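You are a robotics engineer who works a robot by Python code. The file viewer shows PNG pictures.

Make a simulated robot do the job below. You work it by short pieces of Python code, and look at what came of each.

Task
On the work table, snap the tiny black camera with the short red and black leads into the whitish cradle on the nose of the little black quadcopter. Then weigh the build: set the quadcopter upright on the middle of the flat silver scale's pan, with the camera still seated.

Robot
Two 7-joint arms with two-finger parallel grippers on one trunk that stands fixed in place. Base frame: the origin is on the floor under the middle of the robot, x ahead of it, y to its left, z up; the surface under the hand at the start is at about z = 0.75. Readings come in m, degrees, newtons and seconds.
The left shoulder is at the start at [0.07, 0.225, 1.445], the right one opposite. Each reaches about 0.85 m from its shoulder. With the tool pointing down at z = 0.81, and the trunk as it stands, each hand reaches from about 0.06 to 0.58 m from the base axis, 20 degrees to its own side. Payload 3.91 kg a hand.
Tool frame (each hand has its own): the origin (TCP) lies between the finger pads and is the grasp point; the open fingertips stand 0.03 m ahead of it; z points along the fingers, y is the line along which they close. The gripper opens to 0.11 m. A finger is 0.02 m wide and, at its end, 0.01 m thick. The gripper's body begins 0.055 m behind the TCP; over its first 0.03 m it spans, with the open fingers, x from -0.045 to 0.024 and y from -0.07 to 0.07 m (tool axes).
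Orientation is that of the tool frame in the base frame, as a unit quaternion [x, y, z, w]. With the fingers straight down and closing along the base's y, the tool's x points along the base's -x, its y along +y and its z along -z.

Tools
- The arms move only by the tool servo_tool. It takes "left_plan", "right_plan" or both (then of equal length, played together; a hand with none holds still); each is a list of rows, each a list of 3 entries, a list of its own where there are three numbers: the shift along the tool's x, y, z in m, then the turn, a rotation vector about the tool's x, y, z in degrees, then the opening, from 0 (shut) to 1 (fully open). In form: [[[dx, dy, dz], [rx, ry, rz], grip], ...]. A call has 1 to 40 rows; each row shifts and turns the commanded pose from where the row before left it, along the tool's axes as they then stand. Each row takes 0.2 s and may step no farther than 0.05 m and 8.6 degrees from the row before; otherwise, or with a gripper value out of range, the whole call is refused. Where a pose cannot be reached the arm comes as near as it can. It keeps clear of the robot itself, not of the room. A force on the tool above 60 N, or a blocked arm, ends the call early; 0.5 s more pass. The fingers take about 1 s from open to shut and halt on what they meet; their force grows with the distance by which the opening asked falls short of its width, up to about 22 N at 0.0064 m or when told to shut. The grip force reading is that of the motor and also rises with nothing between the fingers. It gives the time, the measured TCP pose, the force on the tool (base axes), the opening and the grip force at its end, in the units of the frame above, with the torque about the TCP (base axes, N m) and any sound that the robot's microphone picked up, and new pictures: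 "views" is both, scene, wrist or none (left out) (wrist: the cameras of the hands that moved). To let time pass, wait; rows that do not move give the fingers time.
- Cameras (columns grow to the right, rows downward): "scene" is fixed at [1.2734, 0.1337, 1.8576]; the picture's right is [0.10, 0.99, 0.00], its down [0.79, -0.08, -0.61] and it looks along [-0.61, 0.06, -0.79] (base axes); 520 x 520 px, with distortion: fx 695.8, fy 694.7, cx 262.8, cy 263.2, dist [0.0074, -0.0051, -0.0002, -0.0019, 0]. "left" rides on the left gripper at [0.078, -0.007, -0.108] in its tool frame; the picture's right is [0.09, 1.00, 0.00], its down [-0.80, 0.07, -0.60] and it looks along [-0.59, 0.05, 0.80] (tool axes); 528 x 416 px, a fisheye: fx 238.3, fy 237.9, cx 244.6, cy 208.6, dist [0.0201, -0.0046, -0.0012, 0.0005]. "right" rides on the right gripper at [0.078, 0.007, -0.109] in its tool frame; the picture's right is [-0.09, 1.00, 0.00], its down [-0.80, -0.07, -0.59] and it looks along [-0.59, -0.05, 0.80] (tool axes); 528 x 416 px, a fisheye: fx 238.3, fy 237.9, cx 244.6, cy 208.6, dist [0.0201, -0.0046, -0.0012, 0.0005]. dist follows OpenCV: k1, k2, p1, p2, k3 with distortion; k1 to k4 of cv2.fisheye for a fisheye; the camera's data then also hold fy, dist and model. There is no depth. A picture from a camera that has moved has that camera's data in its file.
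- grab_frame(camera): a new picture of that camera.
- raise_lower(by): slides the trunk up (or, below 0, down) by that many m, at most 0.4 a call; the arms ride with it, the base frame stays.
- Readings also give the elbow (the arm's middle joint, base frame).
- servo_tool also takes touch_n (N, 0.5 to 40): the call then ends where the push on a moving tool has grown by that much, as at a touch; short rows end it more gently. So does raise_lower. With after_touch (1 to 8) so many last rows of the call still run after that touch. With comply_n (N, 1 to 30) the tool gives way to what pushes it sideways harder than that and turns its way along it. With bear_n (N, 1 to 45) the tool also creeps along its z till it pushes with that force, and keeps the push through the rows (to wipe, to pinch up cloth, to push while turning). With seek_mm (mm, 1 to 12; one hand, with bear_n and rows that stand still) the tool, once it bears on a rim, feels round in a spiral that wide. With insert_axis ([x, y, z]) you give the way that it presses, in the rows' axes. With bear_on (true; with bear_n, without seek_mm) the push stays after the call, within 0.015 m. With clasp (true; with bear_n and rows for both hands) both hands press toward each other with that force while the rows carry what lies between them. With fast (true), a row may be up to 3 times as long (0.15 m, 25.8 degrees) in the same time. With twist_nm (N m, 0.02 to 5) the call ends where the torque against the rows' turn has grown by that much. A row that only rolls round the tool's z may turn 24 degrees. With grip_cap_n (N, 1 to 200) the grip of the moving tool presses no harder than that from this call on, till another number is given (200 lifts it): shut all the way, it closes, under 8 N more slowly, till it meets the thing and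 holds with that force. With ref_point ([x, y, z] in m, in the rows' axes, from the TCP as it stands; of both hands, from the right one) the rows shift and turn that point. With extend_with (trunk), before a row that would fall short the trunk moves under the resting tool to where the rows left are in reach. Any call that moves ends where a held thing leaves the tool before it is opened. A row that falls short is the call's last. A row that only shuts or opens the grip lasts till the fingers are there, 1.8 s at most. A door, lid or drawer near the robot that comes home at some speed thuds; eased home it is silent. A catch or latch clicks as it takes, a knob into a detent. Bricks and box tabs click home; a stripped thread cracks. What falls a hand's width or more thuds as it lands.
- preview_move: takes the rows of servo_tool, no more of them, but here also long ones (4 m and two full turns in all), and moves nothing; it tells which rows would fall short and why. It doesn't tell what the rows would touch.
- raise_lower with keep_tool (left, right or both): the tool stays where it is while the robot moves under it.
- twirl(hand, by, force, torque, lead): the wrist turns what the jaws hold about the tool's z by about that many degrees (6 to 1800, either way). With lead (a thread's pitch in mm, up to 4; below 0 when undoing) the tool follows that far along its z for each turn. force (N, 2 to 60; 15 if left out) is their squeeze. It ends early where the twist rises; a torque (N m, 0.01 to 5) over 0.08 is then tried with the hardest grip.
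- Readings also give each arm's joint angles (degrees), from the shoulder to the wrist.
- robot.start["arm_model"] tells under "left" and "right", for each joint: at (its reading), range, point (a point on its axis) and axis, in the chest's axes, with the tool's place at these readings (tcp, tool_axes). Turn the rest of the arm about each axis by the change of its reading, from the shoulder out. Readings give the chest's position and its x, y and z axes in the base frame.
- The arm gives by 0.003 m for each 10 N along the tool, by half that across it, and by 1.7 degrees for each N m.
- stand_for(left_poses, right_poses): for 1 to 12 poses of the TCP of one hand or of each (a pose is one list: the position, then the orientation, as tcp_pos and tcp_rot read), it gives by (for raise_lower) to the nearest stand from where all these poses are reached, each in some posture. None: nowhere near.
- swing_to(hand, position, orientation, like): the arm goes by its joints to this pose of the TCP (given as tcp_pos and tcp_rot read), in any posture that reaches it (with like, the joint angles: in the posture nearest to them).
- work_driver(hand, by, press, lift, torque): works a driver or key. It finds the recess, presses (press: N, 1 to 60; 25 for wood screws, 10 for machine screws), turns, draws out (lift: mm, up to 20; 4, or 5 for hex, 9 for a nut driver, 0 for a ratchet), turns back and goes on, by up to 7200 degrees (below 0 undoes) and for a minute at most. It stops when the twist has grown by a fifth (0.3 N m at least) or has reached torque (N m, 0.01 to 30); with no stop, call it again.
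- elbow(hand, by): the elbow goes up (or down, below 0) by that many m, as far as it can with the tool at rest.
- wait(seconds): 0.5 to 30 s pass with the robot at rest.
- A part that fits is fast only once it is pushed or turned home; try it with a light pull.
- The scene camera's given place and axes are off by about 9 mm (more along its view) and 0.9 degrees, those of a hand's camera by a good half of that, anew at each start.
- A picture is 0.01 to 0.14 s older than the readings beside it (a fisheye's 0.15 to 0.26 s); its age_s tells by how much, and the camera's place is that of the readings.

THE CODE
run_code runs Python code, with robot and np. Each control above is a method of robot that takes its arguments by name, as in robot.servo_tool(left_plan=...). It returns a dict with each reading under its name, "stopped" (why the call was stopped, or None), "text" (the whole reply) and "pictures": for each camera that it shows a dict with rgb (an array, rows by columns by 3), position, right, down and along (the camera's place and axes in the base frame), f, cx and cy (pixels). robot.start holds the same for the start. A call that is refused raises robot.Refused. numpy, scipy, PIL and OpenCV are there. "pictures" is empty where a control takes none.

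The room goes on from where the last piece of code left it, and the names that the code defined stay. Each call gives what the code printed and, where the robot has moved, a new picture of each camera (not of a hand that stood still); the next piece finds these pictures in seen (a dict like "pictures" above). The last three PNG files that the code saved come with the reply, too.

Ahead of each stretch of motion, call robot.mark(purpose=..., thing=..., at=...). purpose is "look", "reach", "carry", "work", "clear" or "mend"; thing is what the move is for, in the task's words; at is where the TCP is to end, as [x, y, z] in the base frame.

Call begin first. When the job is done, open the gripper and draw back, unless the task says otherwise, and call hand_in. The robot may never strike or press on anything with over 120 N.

Request:
begin()

```text
The code runs in /workdir/runs/start0.
time: 0.0
left_tcp_pos: [0.2967, 0.3302, 1.0248]
left_tcp_rot: [0.0, 1.0, 0.0, 0.0]
left_contact_force: [-0.5, -0.1, -0.3]
left_wrist_torque: [0.04, -0.02, 0.01]
left_finger_gap: 0.1101
left_grip_force: 0.2
left_joint angles: [-25.4, -1.7, 14.4, 126.0, 23.2, -101.9, -36.4]
left_elbow: [-0.0409, 0.2209, 1.1668]
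right_tcp_pos: [0.4431, -0.0059, 1.0134]
right_tcp_rot: [-0.001, 1.0, -0.001, 0.001]
right_contact_force: [0.1, 0.3, 0.0]
right_wrist_torque: [-0.01, 0.0, 0.02]
right_finger_gap: 0.11
right_grip_force: 0.0
right_joint angles: [9.4, -4.5, -31.9, 91.0, 5.6, -101.3, 26.6]
right_elbow: [0.1365, -0.1882, 1.1527]
trunk travel left (down, up): [-0.94, 0.0]
chest position: [0.0021, 0.0014, 1.4447]
chest axes: [[1.0, 0.0004, -0.0023], [-0.0004, 1.0, -0.0009], [0.0023, 0.0009, 1.0]]
at 0 s; pictures: scene, right, left
```

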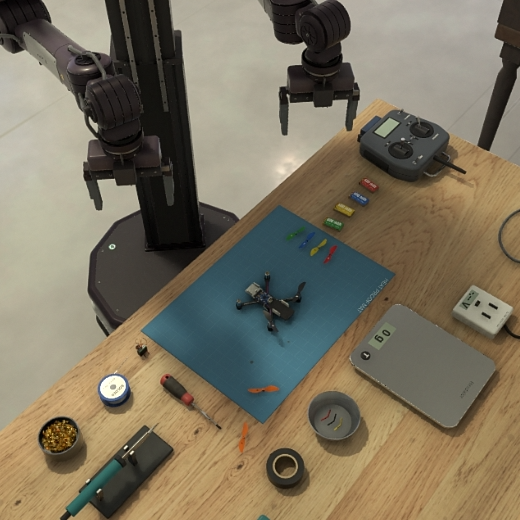

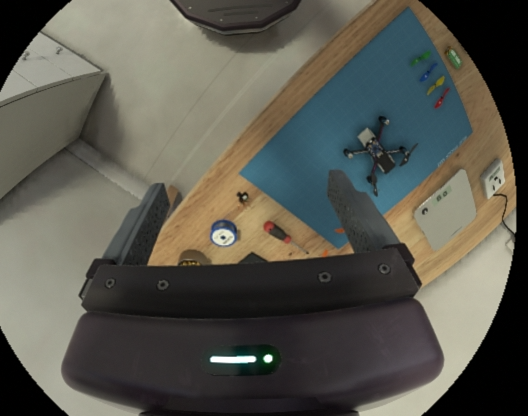

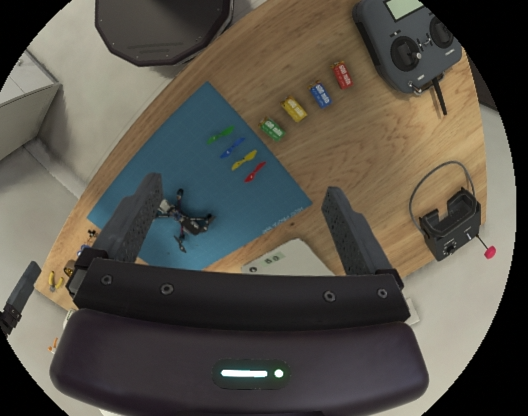

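```python
import cv2, json
from PIL import Image
from scipy.spatial.transform import Rotation as R
S=robot.start
print(S.keys())
P=S['pictures']
for k,v in P.items():
    print(k,{a:(b if a!='rgb' else b.shape) for a,b in v.items()})
def crop(p,c,r,name,scale=8,interp=cv2.INTER_CUBIC):
    im=p['rgb'] if isinstance(p,dict) else p
    x0=max(0,int(c[0]-r));y0=max(0,int(c[1]-r))
    sub=im[y0:int(c[1]+r),x0:int(c[0]+r)]
    out=cv2.resize(sub,None,fx=scale,fy=scale,interpolation=interp)
    Image.fromarray(out).save(name); print(name,'origin',x0,y0,'scale',scale)
crop(P['scene'],(270,300),50,'a.png',9)
crop(P['scene'],(142,350),25,'b.png',16)
crop(P['right'],(380,155),50,'c.png',9)
print(S['arm_model'])
```

```text
dict_keys(['stopped', 'text', 'time', 'left_tcp_pos', 'left_tcp_rot', 'left_contact_force', 'left_wrist_torque', 'left_finger_gap', 'left_grip_force', 'left_joint angles', 'left_elbow', 'right_tcp_pos', 'right_tcp_rot', 'right_contact_force', 'right_wrist_torque', 'right_finger_gap', 'right_grip_force', 'right_joint angles', 'right_elbow', 'trunk travel left (down, up)', 'chest position', 'chest axes', 'pictures', 'arm_model'])
scene {'position': array([1.2734, 0.1337, 1.8576]), 'right': array([0.102 , 0.9948, 0.    ]), 'down': array([ 0.7865, -0.0806, -0.6123]), 'along': array([-0.6092,  0.0624, -0.7906]), 'f': 695.8, 'cx': 262.8, 'cy': 263.2, 'fy': 694.7, 'dist': array([ 0.0074, -0.0051, -0.0002, -0.0019,  0.    ]), 'model': 'radial', 'age_s': 0.061, 'rgb': (520, 520, 3)}
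right {'position': array([0.3661, 0.0012, 1.1224]), 'right': array([ 8.680e-02,  9.962e-01, -6.000e-04]), 'down': array([ 0.8004, -0.0694,  0.5955]), 'along': array([ 0.5931, -0.0521, -0.8034]), 'f': 238.3, 'cx': 244.6, 'cy': 208.6, 'fy': 237.9, 'dist': array([ 0.0201, -0.0046, -0.0012,  0.0005]), 'model': 'fisheye', 'age_s': 0.217, 'rgb': (416, 528, 3)}
left {'position': array([0.2186, 0.3245, 1.1332]), 'right': array([-0.0901,  0.9959, -0.001 ]), 'down': array([0.8013, 0.0731, 0.5939]), 'along': array([ 0.5915,  0.0527, -0.8046]), 'f': 238.3, 'cx': 244.6, 'cy': 208.6, 'fy': 237.9, 'dist': array([ 0.0201, -0.0046, -0.0012,  0.0005]), 'model': 'fisheye', 'age_s': 0.237, 'rgb': (416, 528, 3)}
a.png origin 220 250 scale 9
b.png origin 117 325 scale 16
c.png origin 330 105 scale 9
{'left': {'at': [-25.37, -1.66, 14.36, 126.03, 23.21, -101.88, -36.43], 'range': [[-66.0, 170.0], [-23.0, 147.0], [-147.0, 147.0], [2.0, 144.0], [-84.0, 84.0], [-115.0, 115.0], [-172.0, 172.0]], 'point': [[0.0667, 0.1536, 0.0005], [0.0667, 0.2236, 0.0006], [0.0284, 0.2211, -0.0808], [-0.0437, 0.2202, -0.2791], [0.2324, 0.2846, -0.2437], [0.2914, 0.3282, -0.228], [0.2916, 0.3282, -0.283]], 'axis': [[0.0, -1.0, -0.0009], [0.9045, 0.0004, -0.4264], [0.4262, 0.028, 0.9042], [0.2362, -0.9683, -0.0813], [-0.169, -0.1234, 0.9779], [0.5942, -0.8043, 0.0013], [-0.0036, -0.0011, 1.0]], 'slides': [False, False, False, False, False, False, False], 'tcp': [0.2921, 0.3284, -0.418], 'tool_axes': [[-1.0, -0.0005, -0.0036], [-0.0005, 1.0, 0.0011], [0.0036, 0.0011, -1.0]]}, 'right': {'at': [9.36, -4.47, -31.87, 91.03, 5.59, -101.31, 26.6], 'range': [[-66.0, 170.0], [-23.0, 147.0], [-147.0, 147.0], [2.0, 144.0], [-84.0, 84.0], [-115.0, 115.0], [-172.0, 172.0]], 'point': [[0.0667, -0.1564, 0.0002], [0.0667, -0.2264,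 0.0001], [0.0815, -0.2193, -0.0884], [0.1326, -0.1922, -0.2912], [0.3721, -0.0409, -0.2542], [0.4378, -0.0079, -0.2392], [0.438, -0.0079, -0.2942]], 'axis': [[0.0, -1.0, -0.0009], [-0.9863, 0.0002, -0.1648], [0.1643, 0.0789, -0.9832], [0.5316, -0.8467, 0.021], [0.1792, 0.0883, -0.9798], [0.4484, -0.8938, 0.0015], [0.004, 0.0003, -1.0]], 'slides': [False, False, False, False, False, False, False], 'tcp': [0.4386, -0.0078, -0.4292], 'tool_axes': [[-1.0, -0.0008, -0.004], [-0.0008, 1.0, 0.0003], [0.004, 0.0003, -1.0]]}}
at 0 s; pictures: a.png, b.png, c.png
```

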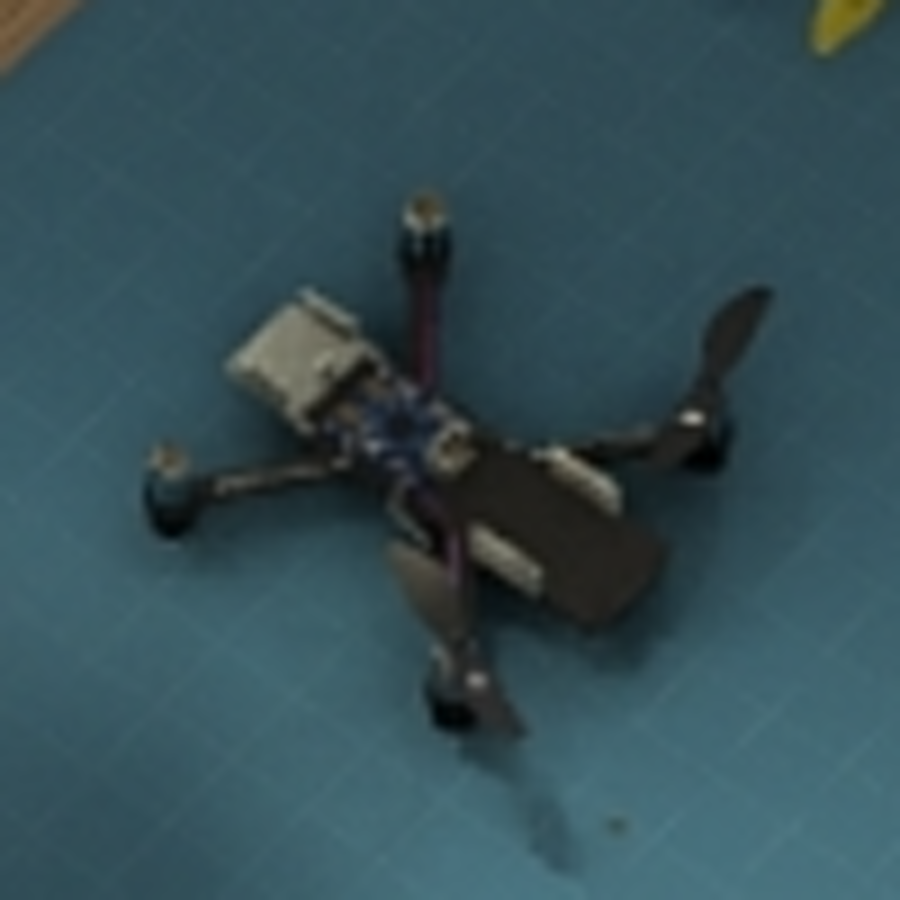

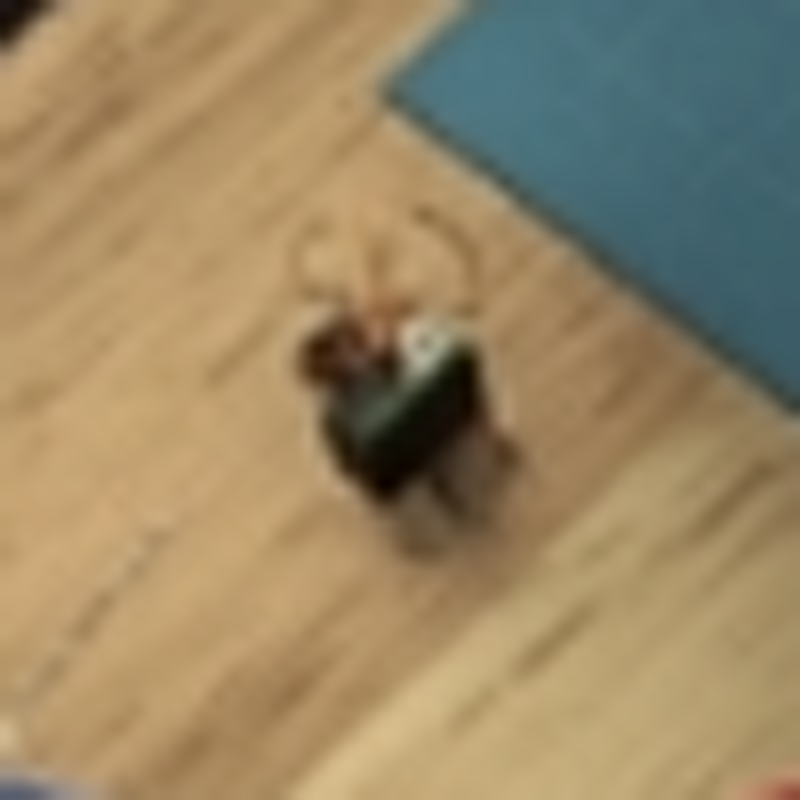

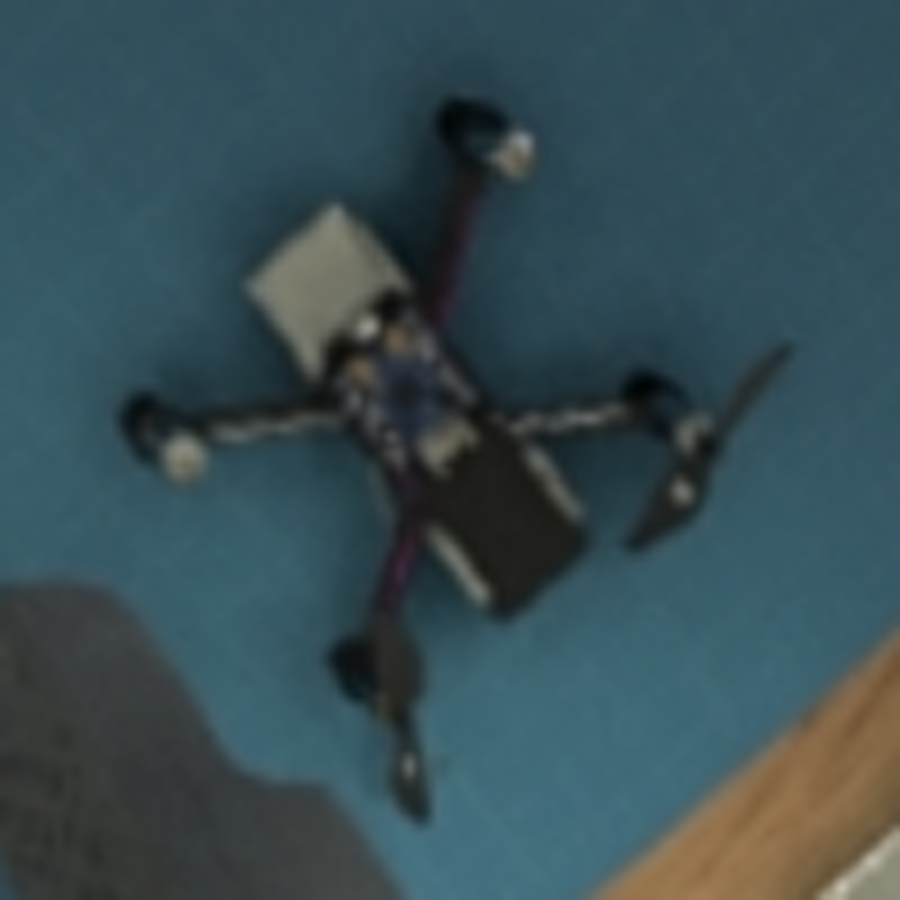

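```python
def Kmat(p): return np.array([[p['f'],0,p['cx']],[0,p['fy'],p['cy']],[0,0,1.]])
def Rc(p): return np.array([p['right'],p['down'],p['along']]).T
def ray(p,uv):
    pts=np.array(uv,float).reshape(1,1,2)
    if p['model']=='fisheye': n=cv2.fisheye.undistortPoints(pts,Kmat(p),np.array(p['dist']))
    else: n=cv2.undistortPoints(pts,Kmat(p),np.array(p['dist']))
    d=Rc(p)@np.array([n[0,0,0],n[0,0,1],1.]); return d/np.linalg.norm(d)
def onz(p,uv,z):
    d=ray(p,uv); o=np.array(p['position']); return o+d*(z-o[2])/d[2]
def proj(p,X):
    X=np.atleast_2d(np.array(X,float)); c=(X-np.array(p['position']))@Rc(p)
    if p['model']=='fisheye':
        r=np.hypot(c[:,0],c[:,1]); th=np.arctan2(r,c[:,2]); k=p['dist']
        td=th*(1+k[0]*th**2+k[1]*th**4+k[2]*th**6+k[3]*th**8); s=td/np.maximum(r,1e-12)
        return np.c_[p['f']*c[:,0]*s+p['cx'],p['fy']*c[:,1]*s+p['cy']]
    uv,_=cv2.projectPoints(c.reshape(-1,1,3),np.zeros(3),np.zeros(3),Kmat(p),np.array(p['dist'])); return uv.reshape(-1,2)
def tri(obs):
    A=np.zeros((3,3));b=np.zeros(3)
    for p,uv in obs:
        d=ray(p,uv);M=np.eye(3)-np.outer(d,d);A+=M;b+=M@np.array(p['position'])
    X=np.linalg.solve(A,b)
    return X,[np.round(proj(p,X)[0]-np.array(uv),1) for p,uv in obs]
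def avg(cam,n=8):
    fs=[robot.grab_frame(camera=cam)['pictures'][cam] for i in range(n)]
    p=dict(fs[-1]); p['rgb']=np.clip(np.mean([f['rgb'].astype(float) for f in fs],0)+.5,0,255).astype(np.uint8); return p
np.set_printoptions(precision=4,suppress=True)
S0=avg('scene');R0=avg('right');L0=avg('left')
def gam(im,g=0.6): return (255*(im/255.)**g).astype(np.uint8)
crop(gam(S0['rgb']),(142,350),20,'a.png',20)
crop(gam(R0['rgb']),(243,198),20,'b.png',20)
crop(gam(L0['rgb']),(185,220),40,'c.png',10)
for n,s,r in [('cam',(142,350),(243,197.5)),('matcorner',(141,331),(240,174)),('m1',(267,272.7),(387,122)),('m2',(238.6,300.5),(350,155.6)),('cradle',(252,289),(366,136))]:
    print(n,tri([(S0,s),(R0,r)]),onz(S0,s,.75),onz(R0,r,.75))
```

```text
a.png origin 122 330 scale 20
b.png origin 223 178 scale 20
c.png origin 145 180 scale 10
cam (array([ 0.6059, -0.0204,  0.7629]), [array([-1.4,  0. ]), array([ 1.3, -0.3])]) [ 0.598  -0.0198  0.75  ] [ 0.6148 -0.0237  0.75  ]
matcorner (array([ 0.5607, -0.0224,  0.7565]), [array([-0.9,  0. ]), array([ 0.9, -0.2])]) [ 0.5565 -0.0218  0.75  ] [ 0.5644 -0.0244  0.75  ]
m1 (array([0.466 , 0.2242, 0.778 ]), [array([-0.3,  0.1]), array([ 0.3, -0.1])]) [0.4446 0.227  0.75  ] [0.4743 0.2417 0.75  ]
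m2 (array([0.5262, 0.1633, 0.7781]), [array([-0.6,  0.3]), array([ 0.7, -0.2])]) [0.506  0.1653 0.75  ] [0.5395 0.1752 0.75  ]
cradle (array([0.4949, 0.1923, 0.7686]), [array([-0.2,  0. ]), array([ 0.2, -0.1])]) [0.4814 0.1936 0.75  ] [0.5018 0.2021 0.75  ]
at 0 s; pictures: a.png, b.png, c.png
```

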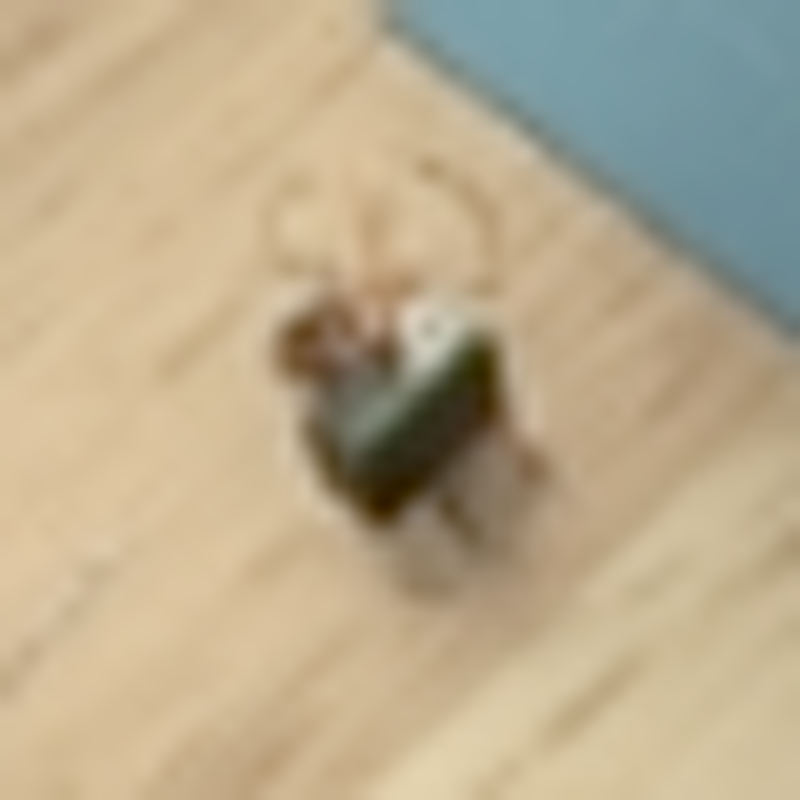

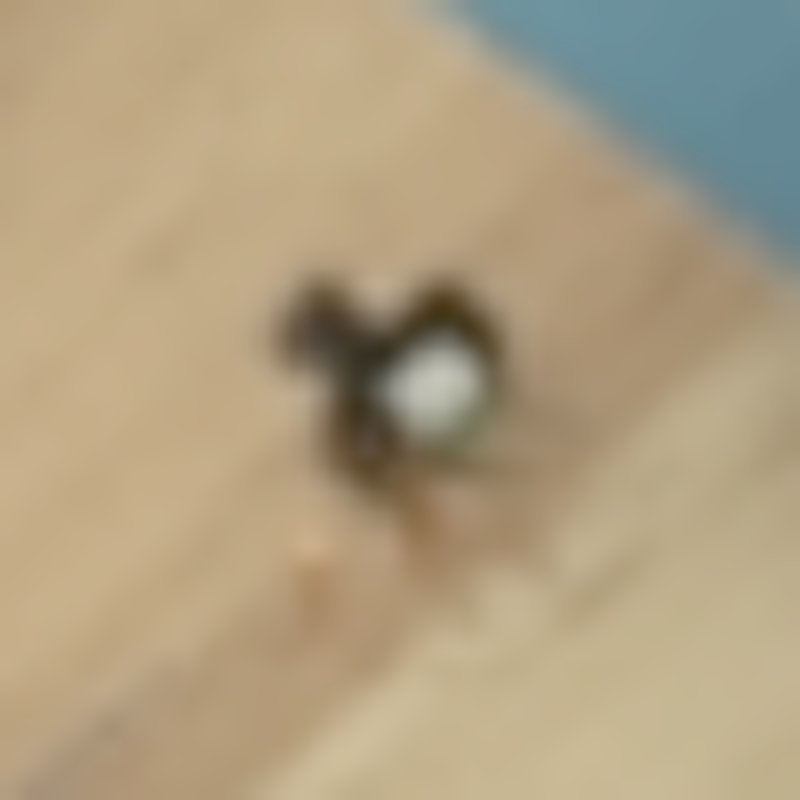

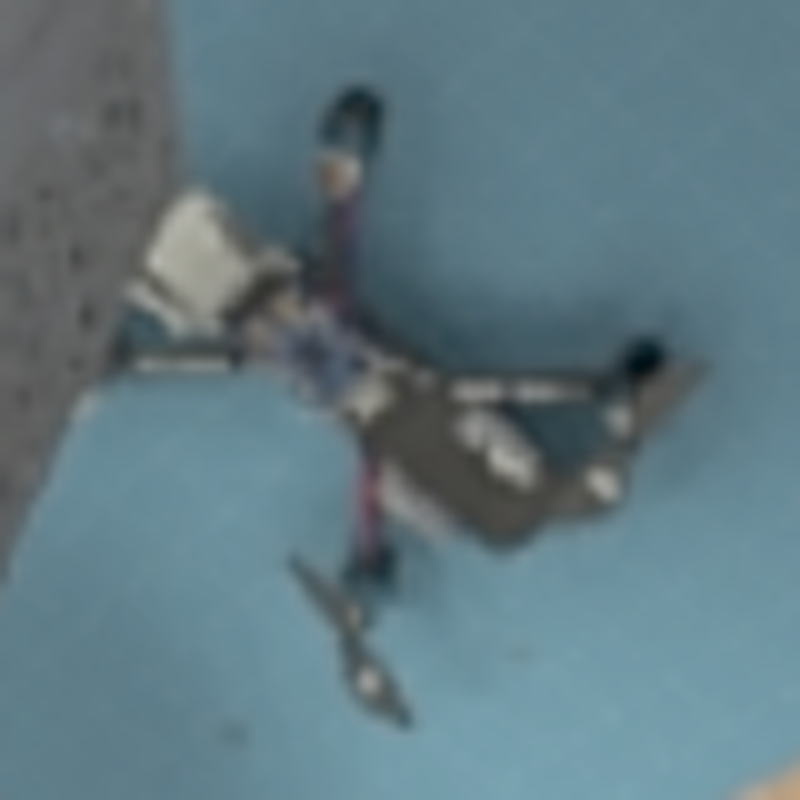

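```python
crop(S0,(423,365),85,'a.png',6)
crop(R0,(447,210),50,'b.png',9)
for uv in [(394,302),(498,369),(451,430),(347,359)]:
    print(uv,onz(S0,uv,.77))
def Rdown(yaw):  # tool frame, fingers down, yaw about base z
    return R.from_euler('z',yaw,degrees=True)*R.from_quat([0,1,0,0])
def pose(p,yaw): return list(p)+list(Rdown(yaw).as_quat())
r=robot.stand_for(right_poses=[pose([.606,-.021,.78],45),pose([.495,.192,.79],45),pose([.495,.192,.87],45)]);print(r['text'])
r=robot.stand_for(left_poses=[pose([.53,.23,.78],45),pose([.66,.49,.80],45),pose([.66,.49,.87],45)]);print(r['text'])
r=robot.stand_for(right_poses=[pose([.53,.23,.78],45),pose([.66,.49,.80],45),pose([.66,.49,.87],45)]);print(r['text'])
```

```text
a.png origin 338 280 scale 6
b.png origin 397 160 scale 9
(394, 302) [0.5535 0.4576 0.77  ]
(498, 369) [0.7138 0.6096 0.77  ]
(451, 430) [0.8179 0.4961 0.77  ]
(347, 359) [0.6664 0.3472 0.77  ]
by: None
by: None
by: None
at 0 s; pictures: scene, a.png, b.png
```

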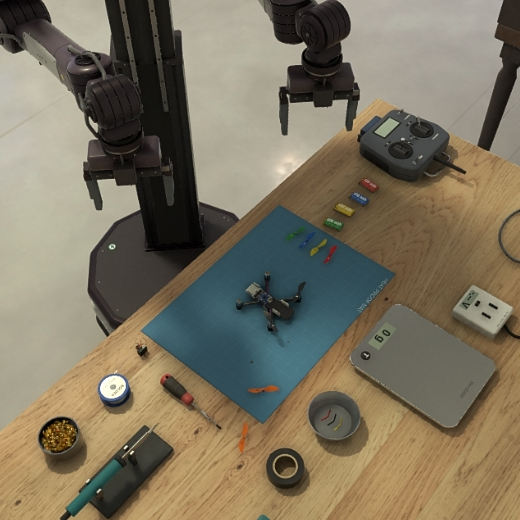

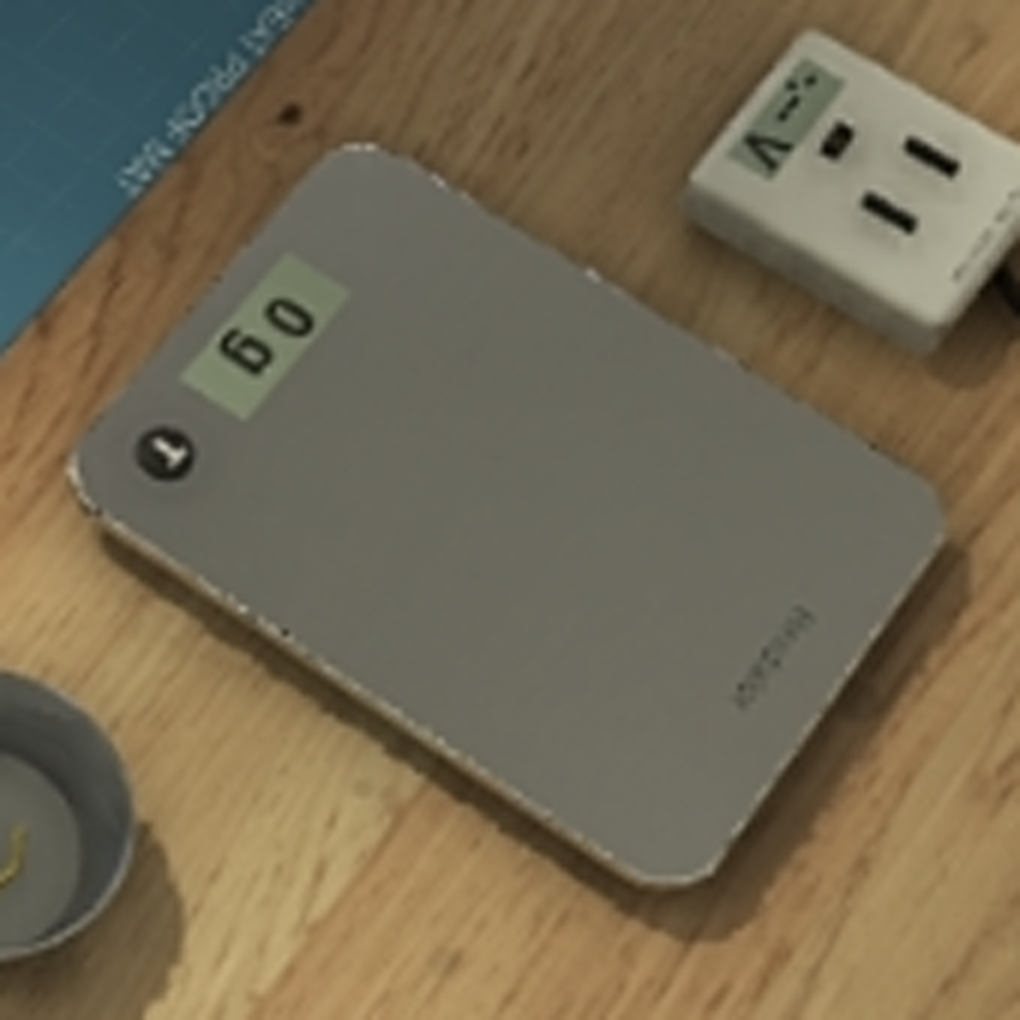

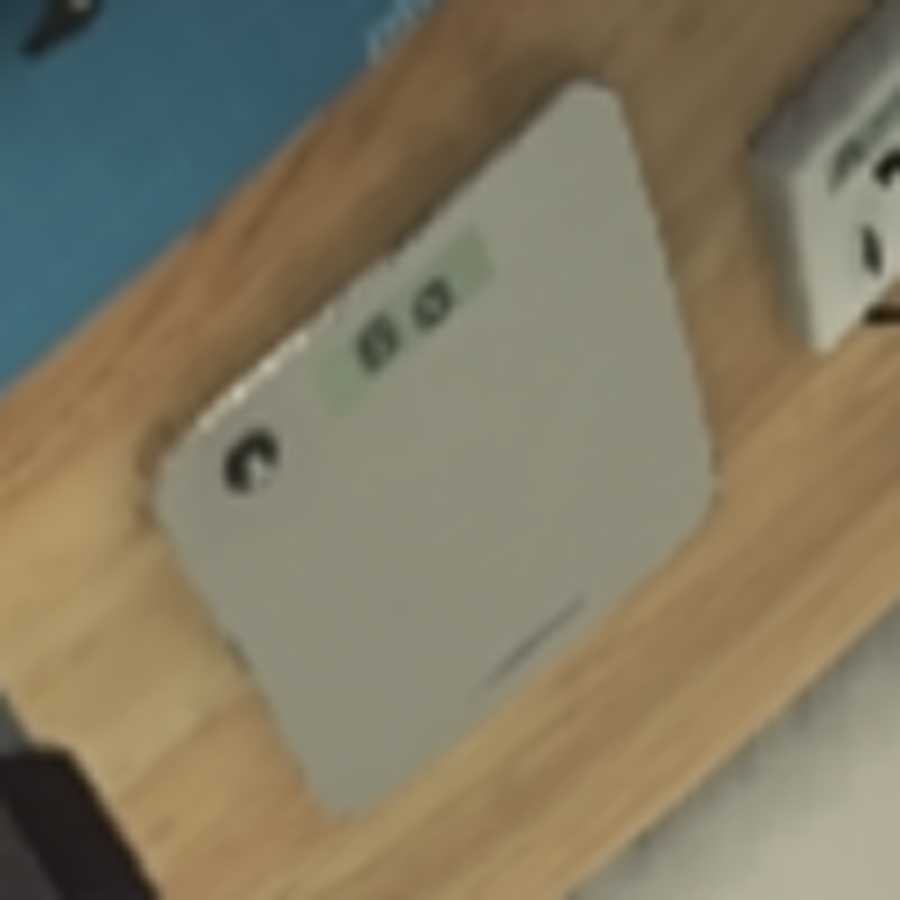

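```python
from scipy.optimize import least_squares
AM=S['arm_model']
chest0=np.array(S['chest position']); CA=np.array(S['chest axes']).T
def fk(hand,q,dz=0,full=False):
    m=AM[hand]; T=np.eye(4); pts=[]
    for i in range(7):
        a=np.array(m['axis'][i]);a=a/np.linalg.norm(a);p=np.array(m['point'][i])
        pts.append(T[:3,:3]@p+T[:3,3])
        Ri=R.from_rotvec(a*np.radians(q[i]-m['at'][i])).as_matrix()
        Ti=np.eye(4);Ti[:3,:3]=Ri;Ti[:3,3]=p-Ri@p;T=T@Ti
    pos=T[:3,:3]@np.array(m['tcp'])+T[:3,3]; Rm=T[:3,:3]@np.array(m['tool_axes']).T
    c=chest0+[0,0,dz]
    if full: return [c+CA@p for p in pts]
    return c+CA@pos, CA@Rm
def ik(hand,p,Rt,dz,q0=None,margin=2):
    m=AM[hand];rg=np.array(m['range']);q0=np.array(m['at'] if q0 is None else q0,float)
    def f(q):
        a,b=fk(hand,q,dz); return np.r_[(a-p)*1000,np.degrees((R.from_matrix(b)*Rt.inv()).as_rotvec())*3,(q-q0)*0.003]
    s=least_squares(f,np.clip(q0,rg[:,0]+margin+.1,rg[:,1]-margin-.1),bounds=(rg[:,0]+margin,rg[:,1]-margin),max_nfev=60)
    return np.round(s.x,0),round(float(np.linalg.norm(s.fun[:6])),1)
for hand in ['right','left']:
  for nm,p in [('cam',[.606,-.021,.785]),('cradle',[.495,.192,.80]),('scale',[.688,.478,.80])]:
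    r=robot.stand_for(**{hand+'_poses':[pose(p,45)]})
    print(hand,nm,r['text'])
    for dz in [-.15,-.25,-.35]:
        print('   ',dz,ik(hand,np.array(p),Rdown(45),dz))
```

```text
right cam by: -0.4
    -0.15 (array([ 50., -15., -16.,  18.,  -8., -69., -16.]), 0.0)
    -0.25 (array([ 41., -13., -14.,  49., -16., -91., -11.]), 0.0)
    -0.35 (array([  42.,  -15.,  -11.,   61.,  -14., -106.,  -14.]), 0.0)
right cradle by: None
    -0.15 (array([ 40., -21., -46.,  36., -37., -65.,  40.]), 32.3)
    -0.25 (array([ 64., -21., -70.,  35., -75., -36.,  89.]), 28.4)
    -0.35 (array([  34.,  -21.,  -50.,   74.,   25., -104.,  -16.]), 45.6)
right scale by: None
    -0.15 (array([ 54., -21., -81.,  33., -20., -20.,  65.]), 279.8)
    -0.25 (array([ 62., -21., -81.,  37., -26., -19.,  74.]), 256.6)
    -0.35 (array([ 72., -21., -83.,  39., -32., -15.,  86.]), 243.0)
left cam by: -0.4
    -0.15 (array([ 55., -21., -14.,   7.,   0., -63.,  70.]), 7.8)
    -0.25 (array([ 45., -21., -18.,  38.,  26., -87.,  47.]), 0.0)
    -0.35 (array([  49.,  -19.,  -27.,   50.,   39., -104.,   38.]), 0.0)
left cradle by: -0.2
    -0.15 (array([ 13.,  -2., -12.,  77.,  46., -91.,  11.]), 0.0)
    -0.25 (array([  14.,    7.,  -18.,   94.,   37., -109.,   26.]), 0.0)
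    -0.35 (array([  13.,   -1.,   -4.,  108.,    0., -113.,   49.]), 27.6)
left scale by: None
    -0.15 (array([ 58.,  19.,  12.,   7.,   0., -55.,  23.]), 53.8)
    -0.25 (array([ 67.,  21.,   9.,   7.,   0., -69.,  23.]), 26.7)
    -0.35 (array([ 76.,  22.,   5.,   7.,   0., -82.,  23.]), 10.8)
at 0 s; pictures: scene
```

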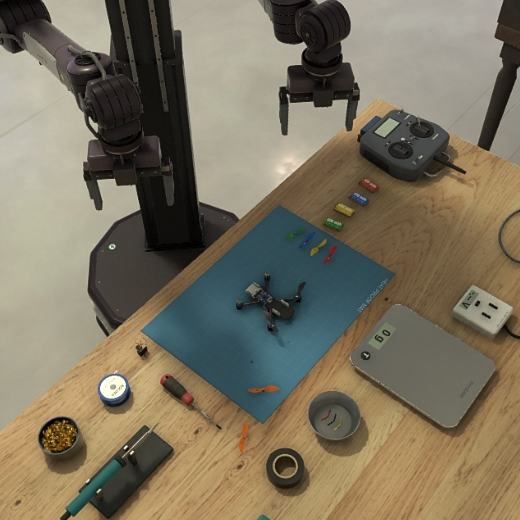

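```python
def Rlean(yaw,lean): # fingers lean away from the hand camera side (tool -x)
    return Rdown(yaw)*R.from_euler('y',-lean,degrees=True)
print(Rlean(45,20).as_matrix())
for dz in [-.22,-.25,-.28]:
    print(dz)
    for nm,p,Rt in [('cam',[.606,-.021,.785],Rdown(47)),('camhi',[.606,-.021,.85],Rdown(47)),('cr',[.495,.192,.80],Rdown(45)),('look',[.475,.165,.835],Rdown(45)),('body',[.53,.225,.785],Rlean(45,15)),('sc15',[.695,.485,.80],Rlean(45,15)),('sc20',[.69,.48,.80],Rlean(45,20)),('sc25',[.69,.48,.80],Rlean(45,25))]:
        print('  ',nm,ik('left',np.array(p),Rt,dz))
ST={k:S[k] for k in S if k not in('pictures','arm_model')}
GR={'left':1.0,'right':1.0}
def upd(r):
    for k in r:
        if k!='pictures': ST[k]=r[k]
    return r
def cur(h): return np.array(ST[h+'_tcp_pos'],float),R.from_quat(ST[h+'_tcp_rot'])
def rows_from(poses,p0,R0_,grips):
    rows=[];p,Rr=p0,R0_
    for (pn,Rn),g in zip(poses,grips):
        rows.append([Rr.inv().apply(pn-p).tolist(),np.degrees((Rr.inv()*Rn).as_rotvec()).tolist(),float(g)]);p,Rr=pn,Rn
    return rows
def plan(h,p1,R1=None,g=None,n=10,via=None,ease=True):
    p0,Ra=cur(h);p1=np.array(p1,float);R1=Ra if R1 is None else R1;g0=GR[h];g=g0 if g is None else g
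    rv=(Ra.inv()*R1).as_rotvec();ps=[];gs=[]
    ctrl=[p0]+[np.array(v,float) for v in (via or [])]+[p1]
    for i in range(1,n+1):
        t=i/n;s=(0.5*t+0.5*(3*t*t-2*t**3)) if ease else t
        c=ctrl
        while len(c)>1: c=[a*(1-s)+b*s for a,b in zip(c[:-1],c[1:])]
        ps.append((c[0],Ra*R.from_rotvec(rv*s)));gs.append(g0+(g-g0)*s)
    return rows_from(ps,p0,Ra,gs)
def run(left=None,right=None,**kw):
    a={}
    if left is not None:a['left_plan']=left
    if right is not None:a['right_plan']=right
    r=upd(robot.servo_tool(**a,**kw))
    if left is not None:GR['left']=left[-1][2]
    if right is not None:GR['right']=right[-1][2]
    print(r['text']);return r
lp=plan('left',[.41,.225,.90],Rdown(30),.7,9);rp=plan('right',[.38,-.26,1.0134],None,None,9)
print(robot.preview_move(left_plan=lp,right_plan=rp)['text'])
```

```text
[[-0.6645 -0.7071  0.2418]
 [-0.6645  0.7071  0.2418]
 [-0.342  -0.     -0.9397]]
-0.22
   cam (array([ 46., -21., -16.,  33.,  19., -82.,  54.]), 0.0)
   camhi (array([ 46., -21., -21.,  43.,  32., -93.,  44.]), 0.0)
   cr (array([  13.,    5.,  -18.,   89.,   40., -104.,   22.]), 0.0)
   look (array([  12.,    8.,  -22.,   98.,   36., -110.,   32.]), 0.0)
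   body (array([ 16.,   8., -24.,  84.,  52., -89.,  15.]), 0.0)
   sc15 (array([ 63.,  19.,   2.,   7.,   0., -56.,  28.]), 12.0)
   sc20 (array([ 59.,  17.,   4.,  13.,   7., -56.,  22.]), 0.0)
   sc25 (array([ 52.,  14.,   8.,  26.,  18., -55.,  12.]), 0.0)
-0.25
   cam (array([ 45., -21., -18.,  38.,  26., -87.,  49.]), 0.0)
   camhi (array([ 48., -20., -24.,  45.,  40., -98.,  38.]), 0.0)
   cr (array([  14.,    7.,  -18.,   94.,   37., -109.,   26.]), 0.0)
   look (array([  10.,   -0.,  -10.,  103.,    3., -113.,   51.]), 0.0)
   body (array([ 16.,  12., -26.,  90.,  46., -96.,  23.]), 0.0)
   sc15 (array([ 66.,  20.,   1.,   7.,   0., -60.,  27.]), 4.4)
   sc20 (array([ 55.,  15.,   8.,  26.,  17., -64.,  12.]), 0.0)
   sc25 (array([ 50.,  13.,   9.,  34.,  22., -61.,   8.]), 0.0)
-0.28
   cam (array([ 46., -21., -20.,  42.,  33., -92.,  43.]), 0.0)
   camhi (array([  49.,  -19.,  -26.,   49.,   40., -103.,   39.]), 0.0)
   cr (array([  15.,    7.,  -16.,   97.,   29., -113.,   32.]), 0.0)
   look (array([   9.,   -1.,   -8.,  108.,    0., -113.,   53.]), 13.8)
   body (array([  18.,   15.,  -26.,   94.,   41., -101.,   28.]), 0.0)
   sc15 (array([ 64.,  18.,   5.,  16.,   9., -67.,  18.]), 0.0)
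   sc20 (array([ 53.,  15.,   8.,  33.,  21., -69.,   8.]), 0.0)
   sc25 (array([ 48.,  15.,   6.,  41.,  20., -68.,  11.]), 0.0)
left hand would fall short: row 2, 3, 4, 5, 6, 7, 8 (row 2: the arm would meet the robot's body; short by 0.015 m and 2.0 degrees; another posture of the arm reaches the last pose; with extend_with the robot looks for a place from which the rows are in reach)
right hand would fall short: row 6, 7, 8, 9 (row 6: the arm would meet the robot's body; short by 0.034 m and 0.0 degrees; another posture of the arm reaches the last pose; with extend_with the robot looks for a place from which the rows are in reach)
at 0 s; pictures: scene
```

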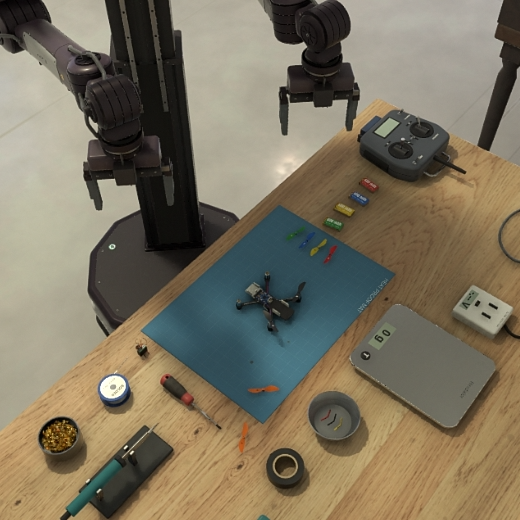

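```python
def pv(**k): return robot.preview_move(**k)['text']
for tgt,yaw in [([.38,-.26,1.0134],0),([.45,-.26,1.0134],0),([.48,-.28,1.05],0),([.44,-.26,.98],0),([.44,-.26,1.0134],-30),([.40,-.26,.95],0)]:
    print('R',tgt,yaw,pv(right_plan=plan('right',tgt,Rdown(yaw),None,9)))
for tgt,yaw,via in [([.41,.225,.90],30,None),([.41,.225,.90],0,None),([.41,.225,.90],30,[[.36,.33,.92]]),([.41,.225,.90],30,[[.41,.33,.97]]),([.475,.165,.84],45,[[.42,.33,.90]]),([.475,.165,.84],45,None),([.475,.165,.84],-45,None)]:
    print('L',tgt,yaw,via,pv(left_plan=plan('left',tgt,Rdown(yaw),None,12,via)))
```

```text
R [0.38, -0.26, 1.0134] 0 right hand would fall short: row 5, 6, 7, 8, 9 (row 5: the arm would meet the robot's body; short by 0.012 m and 0.0 degrees; another posture of the arm reaches the last pose; with extend_with the robot looks for a place from which the rows are in reach)
R [0.45, -0.26, 1.0134] 0 right hand would fall short: row 5, 6, 7, 8, 9 (row 5: the arm would meet the robot's body; short by 0.018 m and 0.0 degrees; another posture of the arm reaches the last pose; with extend_with the robot looks for a place from which the rows are in reach)
R [0.48, -0.28, 1.05] 0 right hand would fall short: row 4, 5, 6, 7, 8, 9 (row 4: the arm would meet the robot's body; short by 0.008 m and 0.0 degrees; another posture of the arm reaches the last pose; with extend_with the robot looks for a place from which the rows are in reach)
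R [0.44, -0.26, 0.98] 0 right hand would fall short: row 6, 9 (row 6: the arm would meet the robot's body; short by 0.012 m and 0.0 degrees; another posture of the arm reaches the last pose; with extend_with the robot looks for a place from which the rows are in reach)
R [0.44, -0.26, 1.0134] -30 every row is in reach
R [0.4, -0.26, 0.95] 0 every row is in reach
L [0.41, 0.225, 0.9] 30 None left hand would fall short: row 3, 4, 5, 6, 7, 8, 9, 10, 11, 12 (row 3: the arm would meet the robot's body; short by 0.016 m and 2.0 degrees; another posture of the arm reaches the last pose; with extend_with the robot looks for a place from which the rows are in reach)
L [0.41, 0.225, 0.9] 0 None every row is in reach
L [0.41, 0.225, 0.9] 30 [[0.36, 0.33, 0.92]] every row is in reach
L [0.41, 0.225, 0.9] 30 [[0.41, 0.33, 0.97]] left hand would fall short: row 3, 4, 5, 6, 7, 8, 9, 10 (row 3: the arm would meet the robot's body; short by 0.02 m and 2.0 degrees; another posture of the arm reaches the last pose; with extend_with the robot looks for a place from which the rows are in reach)
L [0.475, 0.165, 0.84] 45 [[0.42, 0.33, 0.9]] left hand would fall short: row 10 (row 10: the arm would meet the robot's body; short by 0.009 m and 1.0 degrees; another posture of the arm reaches the last pose; with extend_with the robot looks for a place from which the rows are in reach)
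L [0.475, 0.165, 0.84] 45 None left hand would fall short: row 2, 3, 4, 5, 6, 7, 8, 9, 10, 11, 12 (row 2: the arm would meet the robot's body; short by 0.011 m and 2.0 degrees; another posture of the arm reaches the last pose; with extend_with the robot looks for a place from which the rows are in reach)
L [0.475, 0.165, 0.84] -45 None every row is in reach
at 0 s; pictures: scene
```

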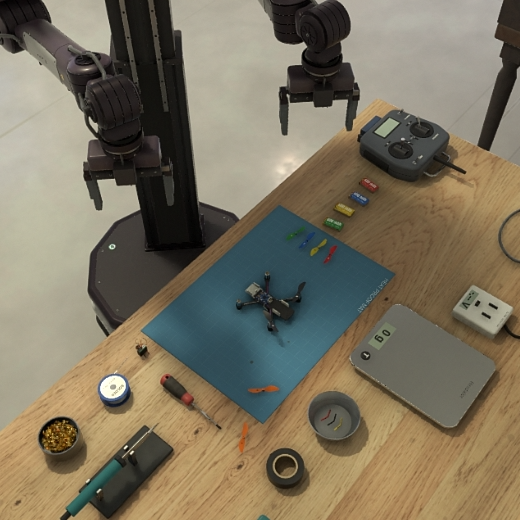

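```python
lp=plan('left',[.45,.185,.83],Rdown(0),.55,12);rp=plan('right',[.44,-.28,1.0134],Rdown(-35),None,12)
t=pv(left_plan=lp,right_plan=rp);print(t)
if 'every row' in t:
    robot.mark(purpose='reach',thing='tiny black camera',at=[.45,.185,.83])
    r=run(lp,rp,views='none')
    L1=avg('left');L1['tcp']=cur('left')
    uv=proj(L1,[.495,.192,.768])[0];print(uv)
    crop(gam(L1['rgb'],.8),uv,30,'a.png',16)
    crop(gam(L1['rgb'],.7),uv+[25,20],80,'b.png',6)
```

```text
every row is in reach
time: 4.2
left_tcp_pos: [0.4509, 0.1841, 0.8306]
left_tcp_rot: [0.0, 1.0, 0.0, 0.0]
left_contact_force: [-0.7, 0.0, 0.8]
left_wrist_torque: [-0.03, -0.02, -0.01]
left_finger_gap: 0.0598
left_grip_force: 0.0
left_joint angles: [4.8, -7.0, -2.1, 67.4, 21.7, -71.1, -17.9]
left_elbow: [0.1137, 0.1868, 1.1526]
right_tcp_pos: [0.4385, -0.2804, 1.0146]
right_tcp_rot: [0.301, 0.954, 0.0, -0.001]
right_contact_force: [0.0, 0.1, -0.1]
right_wrist_torque: [0.0, -0.03, 0.03]
right_finger_gap: 0.11
right_grip_force: 0.1
right_joint angles: [-1.4, 1.2, 6.5, 104.2, 6.2, -103.0, 22.4]
right_elbow: [0.0833, -0.2294, 1.1452]
left joints allow a turn about the tool's z of: [320.0, -10.0]
right joints allow a turn about the tool's z of: [190.0, 0.0]
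trunk travel left (down, up): [-0.94, 0.0]
chest position: [0.004, -0.0003, 1.4457]
chest axes: [[1.0, 0.0, -0.0029], [0.0, 1.0, 0.0004], [0.0029, -0.0004, 1.0]]
[248.2992 207.615 ]
a.png origin 218 177 scale 16
b.png origin 193 147 scale 6
at 4 s; pictures: scene, right, left, a.png, b.png
```

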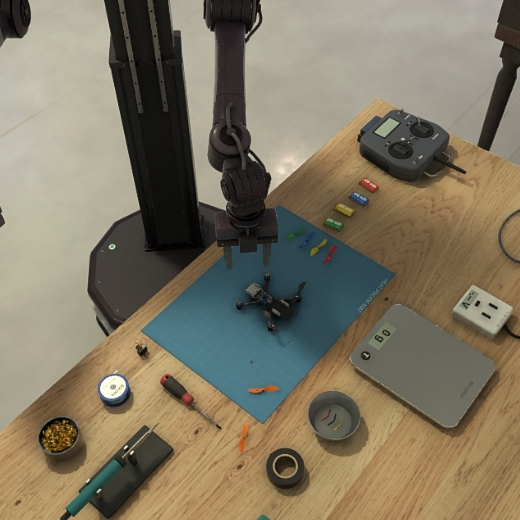

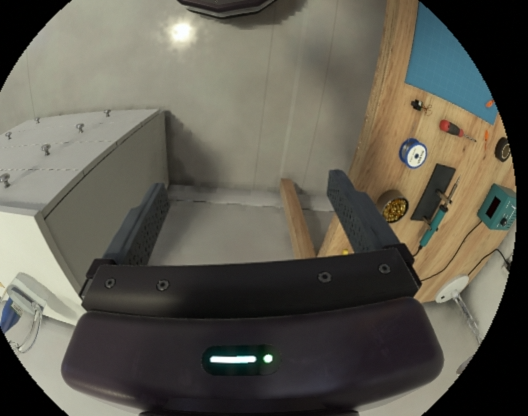

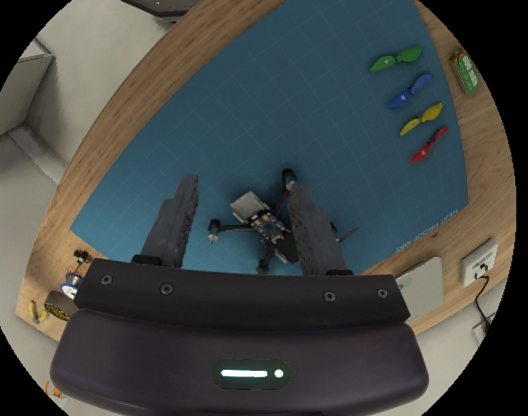

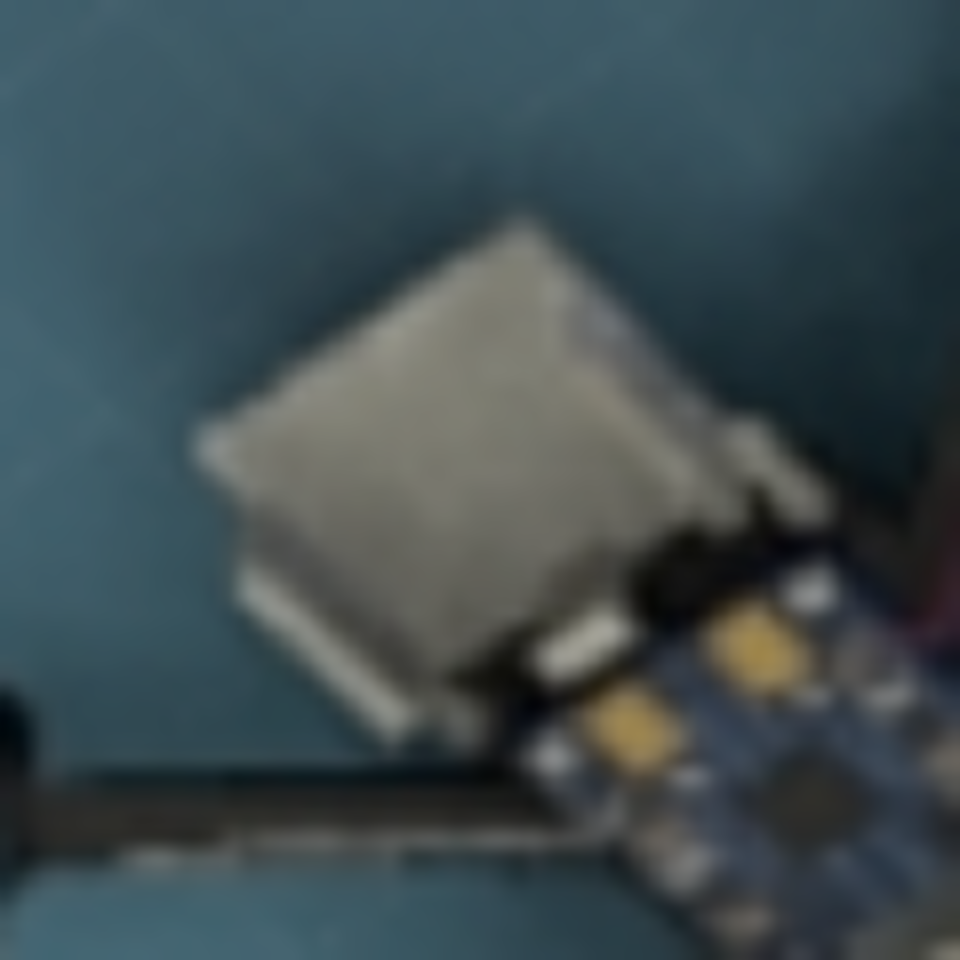

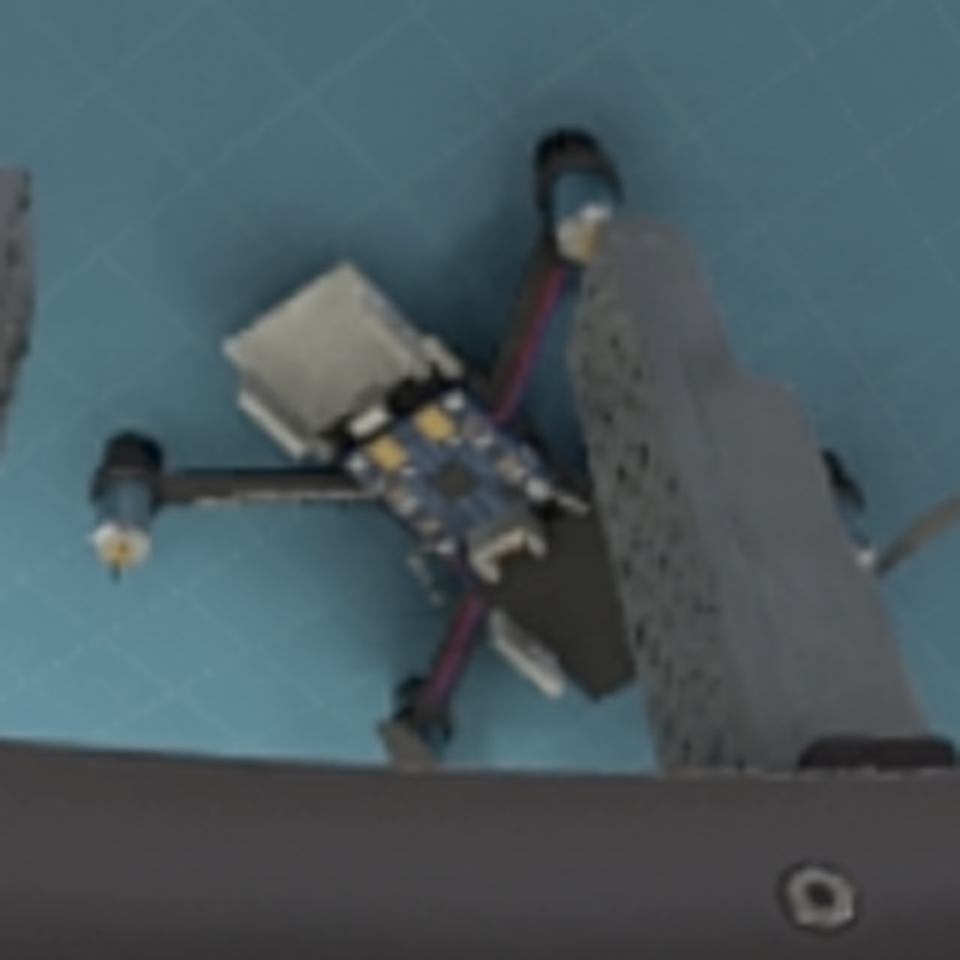

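```python
R1=avg('right');R1['tcp']=cur('right');S1=avg('scene')
L0['tcp']=(np.array(S['left_tcp_pos']),R.from_quat(S['left_tcp_rot']));R0['tcp']=(np.array(S['right_tcp_pos']),R.from_quat(S['right_tcp_rot']))
def virt(p,X,half=0.03,n=900,up=(0,0,1),g=.7,name=None):
    # upright pinhole view from the camera centre toward X
    o=np.array(p['position']);X=np.array(X,float);a=X-o;a/=np.linalg.norm(a);rt=np.cross(a,up);rt/=np.linalg.norm(rt);dn=np.cross(a,rt)
    s=np.linspace(-half,half,n);U,V=np.meshgrid(s,s);pts=X+U.reshape(-1,1)*rt+V.reshape(-1,1)*dn
    uv=proj(p,pts).reshape(n,n,2).astype(np.float32)
    im=gam(cv2.remap(p['rgb'],uv[...,0],uv[...,1],cv2.INTER_CUBIC),g)
    if name: Image.fromarray(im).save(name)
    return im
Xc=[.606,-.021,.765]
Image.fromarray(np.vstack([np.hstack([virt(p,Xc,.04,500) for p in ps]) for ps in [(R0,R1),(L1,S1)]])).save('a.png')
Xk=[.495,.192,.768]
Image.fromarray(np.vstack([np.hstack([virt(p,Xk,.03,500) for p in ps]) for ps in [(R0,L0),(L1,S1)]])).save('b.png')
print(ST['left_tcp_rot'],L1['position'],L1['right'],L1['down'],L1['along'])
```

```text
[0.0, 1.0, 0.0, 0.0] [0.3713 0.1773 0.9377] [-0.0892  0.996   0.002 ] [0.8007 0.0705 0.5949] [ 0.5924  0.0547 -0.8038]
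at 4 s; pictures: a.png, b.png
```

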